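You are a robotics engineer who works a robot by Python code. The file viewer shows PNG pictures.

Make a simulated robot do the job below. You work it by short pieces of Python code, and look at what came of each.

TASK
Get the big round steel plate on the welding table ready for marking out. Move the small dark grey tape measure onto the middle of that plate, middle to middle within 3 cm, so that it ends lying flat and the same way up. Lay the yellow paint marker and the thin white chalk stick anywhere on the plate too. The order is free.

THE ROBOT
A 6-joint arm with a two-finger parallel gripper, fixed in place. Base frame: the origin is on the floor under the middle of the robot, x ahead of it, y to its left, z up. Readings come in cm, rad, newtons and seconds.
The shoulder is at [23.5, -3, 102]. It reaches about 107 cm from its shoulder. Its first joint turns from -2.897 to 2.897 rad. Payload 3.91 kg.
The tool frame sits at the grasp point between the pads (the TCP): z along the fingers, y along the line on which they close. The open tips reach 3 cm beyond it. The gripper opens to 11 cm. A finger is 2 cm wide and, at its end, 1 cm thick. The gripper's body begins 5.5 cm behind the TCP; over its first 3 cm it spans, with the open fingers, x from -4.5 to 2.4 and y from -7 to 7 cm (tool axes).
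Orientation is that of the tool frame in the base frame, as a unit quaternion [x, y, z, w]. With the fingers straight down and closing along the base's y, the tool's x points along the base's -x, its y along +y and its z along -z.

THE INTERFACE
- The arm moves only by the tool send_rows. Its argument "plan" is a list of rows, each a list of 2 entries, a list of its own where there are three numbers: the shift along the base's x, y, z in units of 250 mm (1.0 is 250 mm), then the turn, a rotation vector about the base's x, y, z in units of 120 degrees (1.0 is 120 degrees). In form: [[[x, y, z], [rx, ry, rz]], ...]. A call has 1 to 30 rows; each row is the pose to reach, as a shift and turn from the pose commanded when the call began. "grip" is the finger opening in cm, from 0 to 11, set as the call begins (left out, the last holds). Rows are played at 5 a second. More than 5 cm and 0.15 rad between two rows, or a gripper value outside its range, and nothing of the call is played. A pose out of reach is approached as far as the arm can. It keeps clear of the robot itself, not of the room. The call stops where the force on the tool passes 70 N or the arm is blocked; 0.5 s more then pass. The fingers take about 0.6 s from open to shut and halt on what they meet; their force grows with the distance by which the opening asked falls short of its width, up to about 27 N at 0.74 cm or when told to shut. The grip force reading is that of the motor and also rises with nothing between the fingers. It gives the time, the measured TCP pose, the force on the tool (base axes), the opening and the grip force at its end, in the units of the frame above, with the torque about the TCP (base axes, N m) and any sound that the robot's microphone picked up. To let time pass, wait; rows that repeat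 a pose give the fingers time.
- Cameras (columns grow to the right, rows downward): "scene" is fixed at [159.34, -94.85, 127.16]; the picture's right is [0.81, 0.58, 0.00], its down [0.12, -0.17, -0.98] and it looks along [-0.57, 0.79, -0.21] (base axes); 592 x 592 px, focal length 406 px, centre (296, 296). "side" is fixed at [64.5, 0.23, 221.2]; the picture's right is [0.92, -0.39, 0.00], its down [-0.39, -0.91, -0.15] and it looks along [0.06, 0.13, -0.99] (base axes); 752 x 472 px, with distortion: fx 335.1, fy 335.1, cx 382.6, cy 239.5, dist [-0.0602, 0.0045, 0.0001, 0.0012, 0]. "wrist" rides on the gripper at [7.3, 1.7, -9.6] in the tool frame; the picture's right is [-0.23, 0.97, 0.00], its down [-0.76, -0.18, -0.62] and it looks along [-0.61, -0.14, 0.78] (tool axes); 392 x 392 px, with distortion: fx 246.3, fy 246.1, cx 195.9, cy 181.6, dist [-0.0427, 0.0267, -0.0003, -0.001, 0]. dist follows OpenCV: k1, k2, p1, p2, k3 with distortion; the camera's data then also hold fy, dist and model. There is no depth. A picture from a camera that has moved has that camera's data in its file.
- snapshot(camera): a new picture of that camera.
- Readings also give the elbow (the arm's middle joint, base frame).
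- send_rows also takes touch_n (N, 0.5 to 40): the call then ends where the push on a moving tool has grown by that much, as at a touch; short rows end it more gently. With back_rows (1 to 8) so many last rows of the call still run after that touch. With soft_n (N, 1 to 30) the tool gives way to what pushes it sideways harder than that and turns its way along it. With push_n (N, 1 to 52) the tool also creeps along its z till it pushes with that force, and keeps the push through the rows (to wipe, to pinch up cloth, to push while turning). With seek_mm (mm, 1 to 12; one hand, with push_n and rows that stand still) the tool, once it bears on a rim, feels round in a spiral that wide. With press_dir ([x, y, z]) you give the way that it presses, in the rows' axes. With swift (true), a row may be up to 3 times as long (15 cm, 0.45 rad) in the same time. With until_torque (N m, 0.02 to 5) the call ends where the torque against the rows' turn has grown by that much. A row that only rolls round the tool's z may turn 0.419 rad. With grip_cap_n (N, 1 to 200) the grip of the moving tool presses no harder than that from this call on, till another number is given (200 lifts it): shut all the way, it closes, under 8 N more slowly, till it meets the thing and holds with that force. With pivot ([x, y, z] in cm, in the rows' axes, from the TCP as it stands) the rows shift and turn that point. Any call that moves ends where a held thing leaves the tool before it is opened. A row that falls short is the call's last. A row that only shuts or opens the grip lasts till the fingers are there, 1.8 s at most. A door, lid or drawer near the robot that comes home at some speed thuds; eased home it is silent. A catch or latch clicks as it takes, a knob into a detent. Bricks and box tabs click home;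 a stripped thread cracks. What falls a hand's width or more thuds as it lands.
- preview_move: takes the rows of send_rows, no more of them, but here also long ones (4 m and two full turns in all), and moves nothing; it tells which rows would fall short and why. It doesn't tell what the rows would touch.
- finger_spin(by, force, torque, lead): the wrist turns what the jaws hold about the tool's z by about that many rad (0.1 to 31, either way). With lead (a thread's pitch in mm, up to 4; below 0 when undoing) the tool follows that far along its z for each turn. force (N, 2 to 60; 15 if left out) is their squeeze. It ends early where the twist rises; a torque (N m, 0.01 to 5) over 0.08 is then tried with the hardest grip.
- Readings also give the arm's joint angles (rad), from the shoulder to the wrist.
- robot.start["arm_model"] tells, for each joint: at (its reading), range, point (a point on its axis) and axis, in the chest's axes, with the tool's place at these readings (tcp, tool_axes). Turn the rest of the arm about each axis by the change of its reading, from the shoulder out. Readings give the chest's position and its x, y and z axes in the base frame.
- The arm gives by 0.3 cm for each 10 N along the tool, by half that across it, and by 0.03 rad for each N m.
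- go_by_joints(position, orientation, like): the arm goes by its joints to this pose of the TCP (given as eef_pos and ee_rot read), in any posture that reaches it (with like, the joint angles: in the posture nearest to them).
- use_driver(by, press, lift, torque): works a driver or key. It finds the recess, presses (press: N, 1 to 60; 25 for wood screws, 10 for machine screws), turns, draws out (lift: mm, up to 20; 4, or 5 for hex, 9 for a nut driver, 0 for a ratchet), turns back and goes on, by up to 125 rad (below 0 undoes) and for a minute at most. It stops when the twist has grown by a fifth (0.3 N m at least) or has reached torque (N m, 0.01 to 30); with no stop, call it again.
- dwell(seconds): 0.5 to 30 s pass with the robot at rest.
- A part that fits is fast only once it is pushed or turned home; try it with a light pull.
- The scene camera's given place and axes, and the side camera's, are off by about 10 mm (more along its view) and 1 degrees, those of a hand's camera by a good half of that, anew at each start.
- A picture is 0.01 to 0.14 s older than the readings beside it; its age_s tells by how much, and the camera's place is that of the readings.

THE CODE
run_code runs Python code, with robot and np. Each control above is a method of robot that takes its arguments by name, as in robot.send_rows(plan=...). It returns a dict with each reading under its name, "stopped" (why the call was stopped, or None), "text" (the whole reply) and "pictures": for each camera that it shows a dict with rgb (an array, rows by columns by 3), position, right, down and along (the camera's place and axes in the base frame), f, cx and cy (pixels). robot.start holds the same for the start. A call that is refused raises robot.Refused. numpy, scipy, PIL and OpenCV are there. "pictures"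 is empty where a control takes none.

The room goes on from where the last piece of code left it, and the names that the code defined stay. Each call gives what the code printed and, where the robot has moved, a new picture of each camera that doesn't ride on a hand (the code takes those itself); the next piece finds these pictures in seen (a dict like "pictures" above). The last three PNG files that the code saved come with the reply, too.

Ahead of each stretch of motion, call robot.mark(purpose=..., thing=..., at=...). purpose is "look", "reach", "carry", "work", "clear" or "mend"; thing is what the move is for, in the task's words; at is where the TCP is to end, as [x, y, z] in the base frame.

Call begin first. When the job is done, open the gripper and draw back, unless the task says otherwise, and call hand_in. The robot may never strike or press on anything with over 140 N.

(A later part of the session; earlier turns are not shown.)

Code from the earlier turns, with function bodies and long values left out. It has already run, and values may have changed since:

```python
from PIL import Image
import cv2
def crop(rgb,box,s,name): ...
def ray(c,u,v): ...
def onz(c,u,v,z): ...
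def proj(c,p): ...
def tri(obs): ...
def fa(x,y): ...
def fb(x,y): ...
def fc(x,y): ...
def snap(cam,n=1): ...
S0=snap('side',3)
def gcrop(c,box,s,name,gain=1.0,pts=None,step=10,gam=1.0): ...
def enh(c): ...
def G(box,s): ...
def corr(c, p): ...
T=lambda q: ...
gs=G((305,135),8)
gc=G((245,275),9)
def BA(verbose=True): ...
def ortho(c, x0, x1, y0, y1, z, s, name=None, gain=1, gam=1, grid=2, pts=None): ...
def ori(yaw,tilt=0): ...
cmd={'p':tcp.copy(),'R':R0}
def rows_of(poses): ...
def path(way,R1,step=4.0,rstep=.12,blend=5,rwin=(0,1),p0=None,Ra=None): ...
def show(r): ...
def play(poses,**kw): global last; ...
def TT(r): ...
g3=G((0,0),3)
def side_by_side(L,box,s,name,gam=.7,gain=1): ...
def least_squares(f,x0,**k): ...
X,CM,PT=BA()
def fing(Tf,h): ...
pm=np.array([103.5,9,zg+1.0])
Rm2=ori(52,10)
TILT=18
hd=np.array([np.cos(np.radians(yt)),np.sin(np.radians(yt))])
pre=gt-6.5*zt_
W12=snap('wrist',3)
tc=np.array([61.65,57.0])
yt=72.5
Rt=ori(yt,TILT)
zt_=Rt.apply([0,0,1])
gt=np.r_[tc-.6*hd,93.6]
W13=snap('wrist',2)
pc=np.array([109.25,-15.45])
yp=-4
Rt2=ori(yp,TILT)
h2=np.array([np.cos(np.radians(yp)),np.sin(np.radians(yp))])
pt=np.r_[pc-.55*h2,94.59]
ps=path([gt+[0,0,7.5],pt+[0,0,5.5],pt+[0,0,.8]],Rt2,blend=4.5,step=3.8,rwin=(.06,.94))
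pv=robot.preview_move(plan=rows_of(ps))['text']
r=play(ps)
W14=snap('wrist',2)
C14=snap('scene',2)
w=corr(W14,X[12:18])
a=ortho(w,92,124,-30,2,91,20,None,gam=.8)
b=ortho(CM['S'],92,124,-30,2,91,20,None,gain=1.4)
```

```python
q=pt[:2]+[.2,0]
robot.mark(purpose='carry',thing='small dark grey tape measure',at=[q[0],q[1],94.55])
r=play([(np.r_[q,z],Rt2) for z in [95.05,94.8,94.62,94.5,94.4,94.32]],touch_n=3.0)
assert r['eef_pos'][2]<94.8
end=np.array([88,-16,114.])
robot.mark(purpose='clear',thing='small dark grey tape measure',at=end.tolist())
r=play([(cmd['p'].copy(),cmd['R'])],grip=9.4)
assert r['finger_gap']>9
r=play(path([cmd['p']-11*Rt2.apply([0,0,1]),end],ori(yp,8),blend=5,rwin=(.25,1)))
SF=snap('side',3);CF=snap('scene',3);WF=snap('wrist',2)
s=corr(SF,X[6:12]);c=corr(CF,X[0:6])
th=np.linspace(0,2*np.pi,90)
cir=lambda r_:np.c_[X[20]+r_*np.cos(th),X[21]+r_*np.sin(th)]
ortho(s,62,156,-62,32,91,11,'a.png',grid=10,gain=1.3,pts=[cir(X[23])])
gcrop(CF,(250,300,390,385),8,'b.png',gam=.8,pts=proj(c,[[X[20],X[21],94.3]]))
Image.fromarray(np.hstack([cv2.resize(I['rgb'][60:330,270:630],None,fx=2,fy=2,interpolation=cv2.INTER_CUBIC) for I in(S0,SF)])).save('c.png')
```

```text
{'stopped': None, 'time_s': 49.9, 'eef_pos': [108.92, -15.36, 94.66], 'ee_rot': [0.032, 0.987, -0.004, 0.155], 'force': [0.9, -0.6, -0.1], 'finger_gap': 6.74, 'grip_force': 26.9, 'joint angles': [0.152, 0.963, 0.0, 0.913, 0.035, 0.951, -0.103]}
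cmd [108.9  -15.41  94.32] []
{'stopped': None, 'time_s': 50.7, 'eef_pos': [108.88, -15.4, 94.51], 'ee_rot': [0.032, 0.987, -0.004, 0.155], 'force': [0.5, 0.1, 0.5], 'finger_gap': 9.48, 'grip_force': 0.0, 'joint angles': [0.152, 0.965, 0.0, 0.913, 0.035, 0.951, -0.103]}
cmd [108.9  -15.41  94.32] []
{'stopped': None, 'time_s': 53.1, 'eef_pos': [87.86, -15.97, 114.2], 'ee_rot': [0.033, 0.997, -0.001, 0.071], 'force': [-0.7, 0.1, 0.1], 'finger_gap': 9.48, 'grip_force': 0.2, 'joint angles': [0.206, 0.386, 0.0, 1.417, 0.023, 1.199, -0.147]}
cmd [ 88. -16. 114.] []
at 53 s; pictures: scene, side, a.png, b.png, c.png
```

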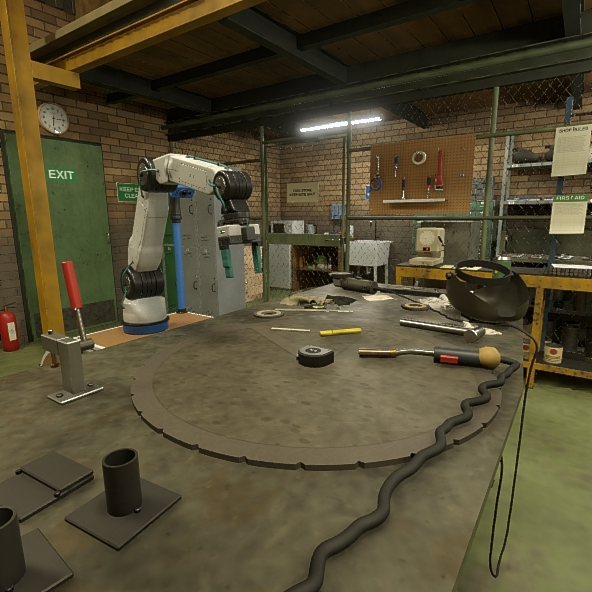

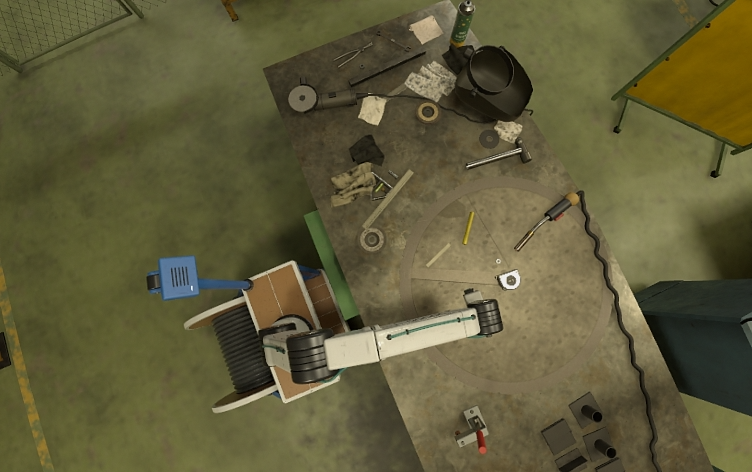

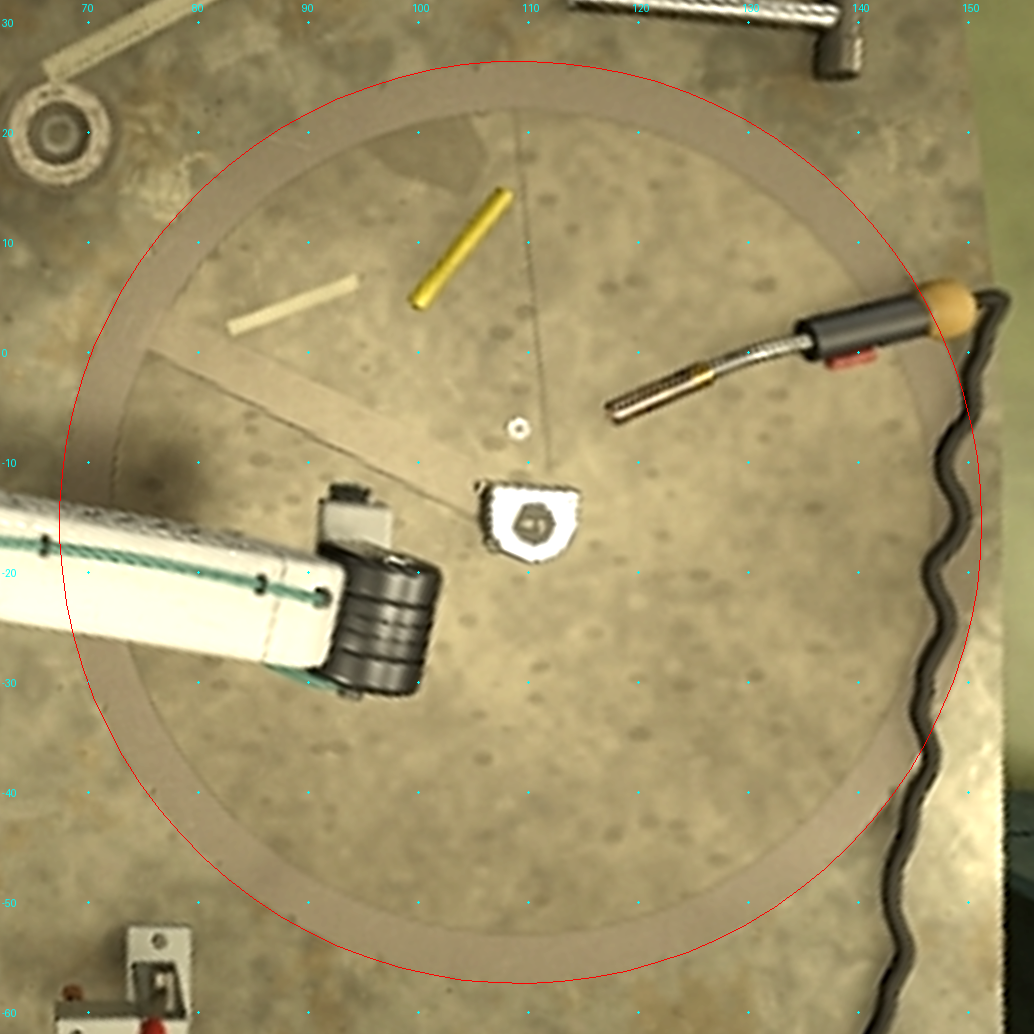

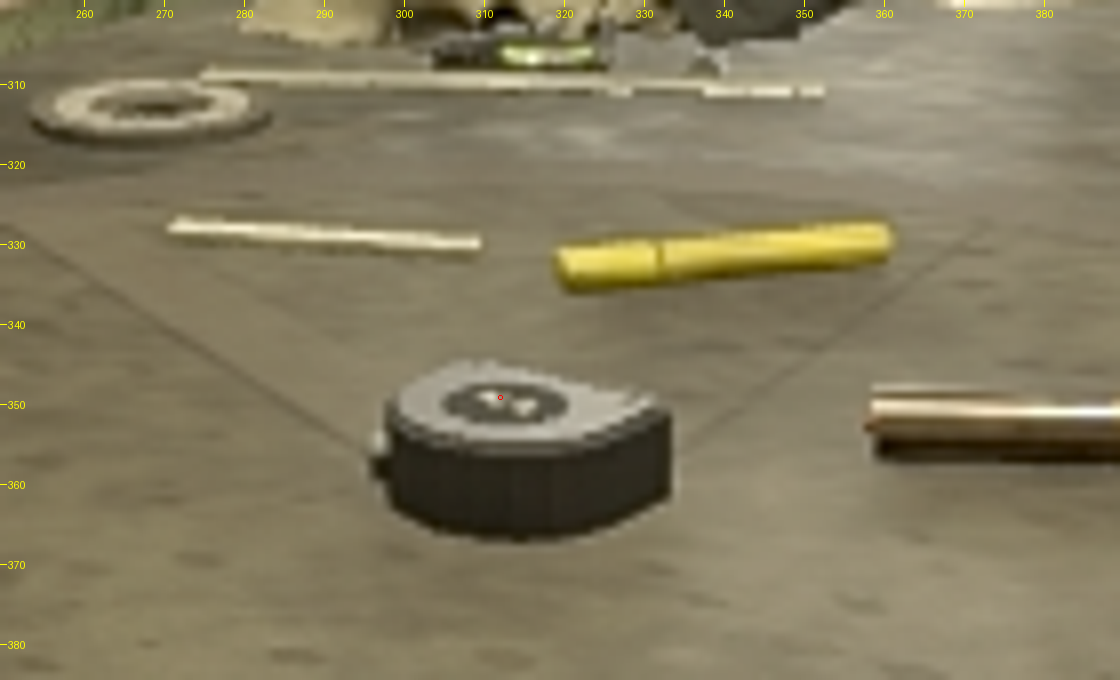

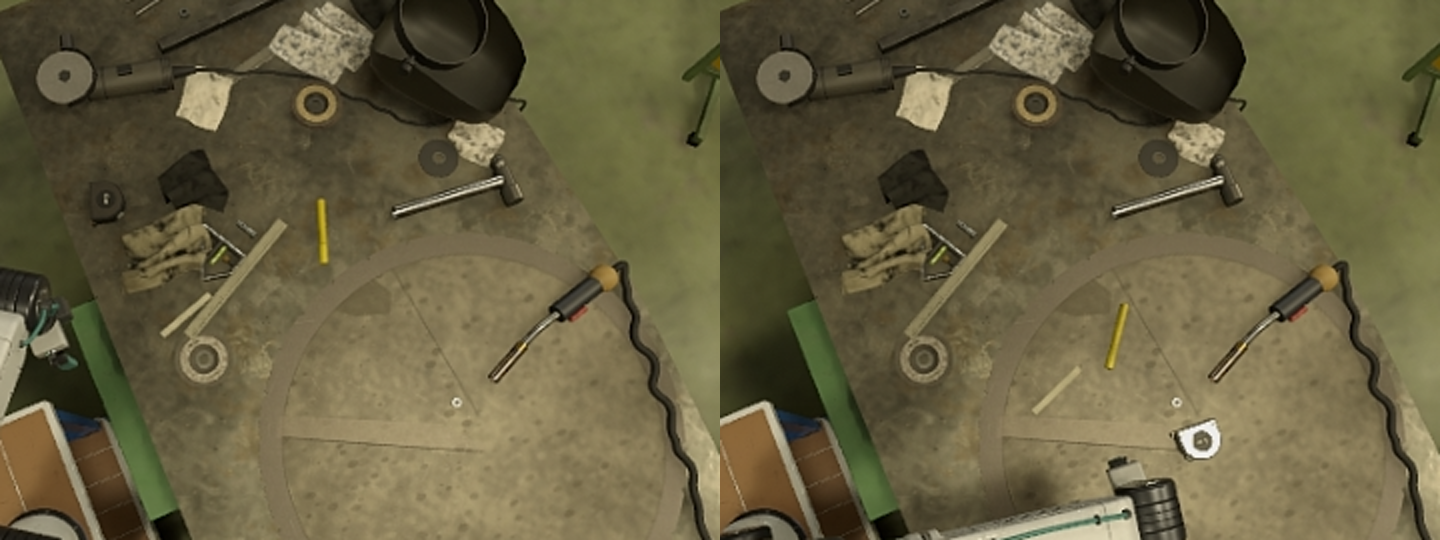

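Request:
hand_in()

```text
Handed in.
```

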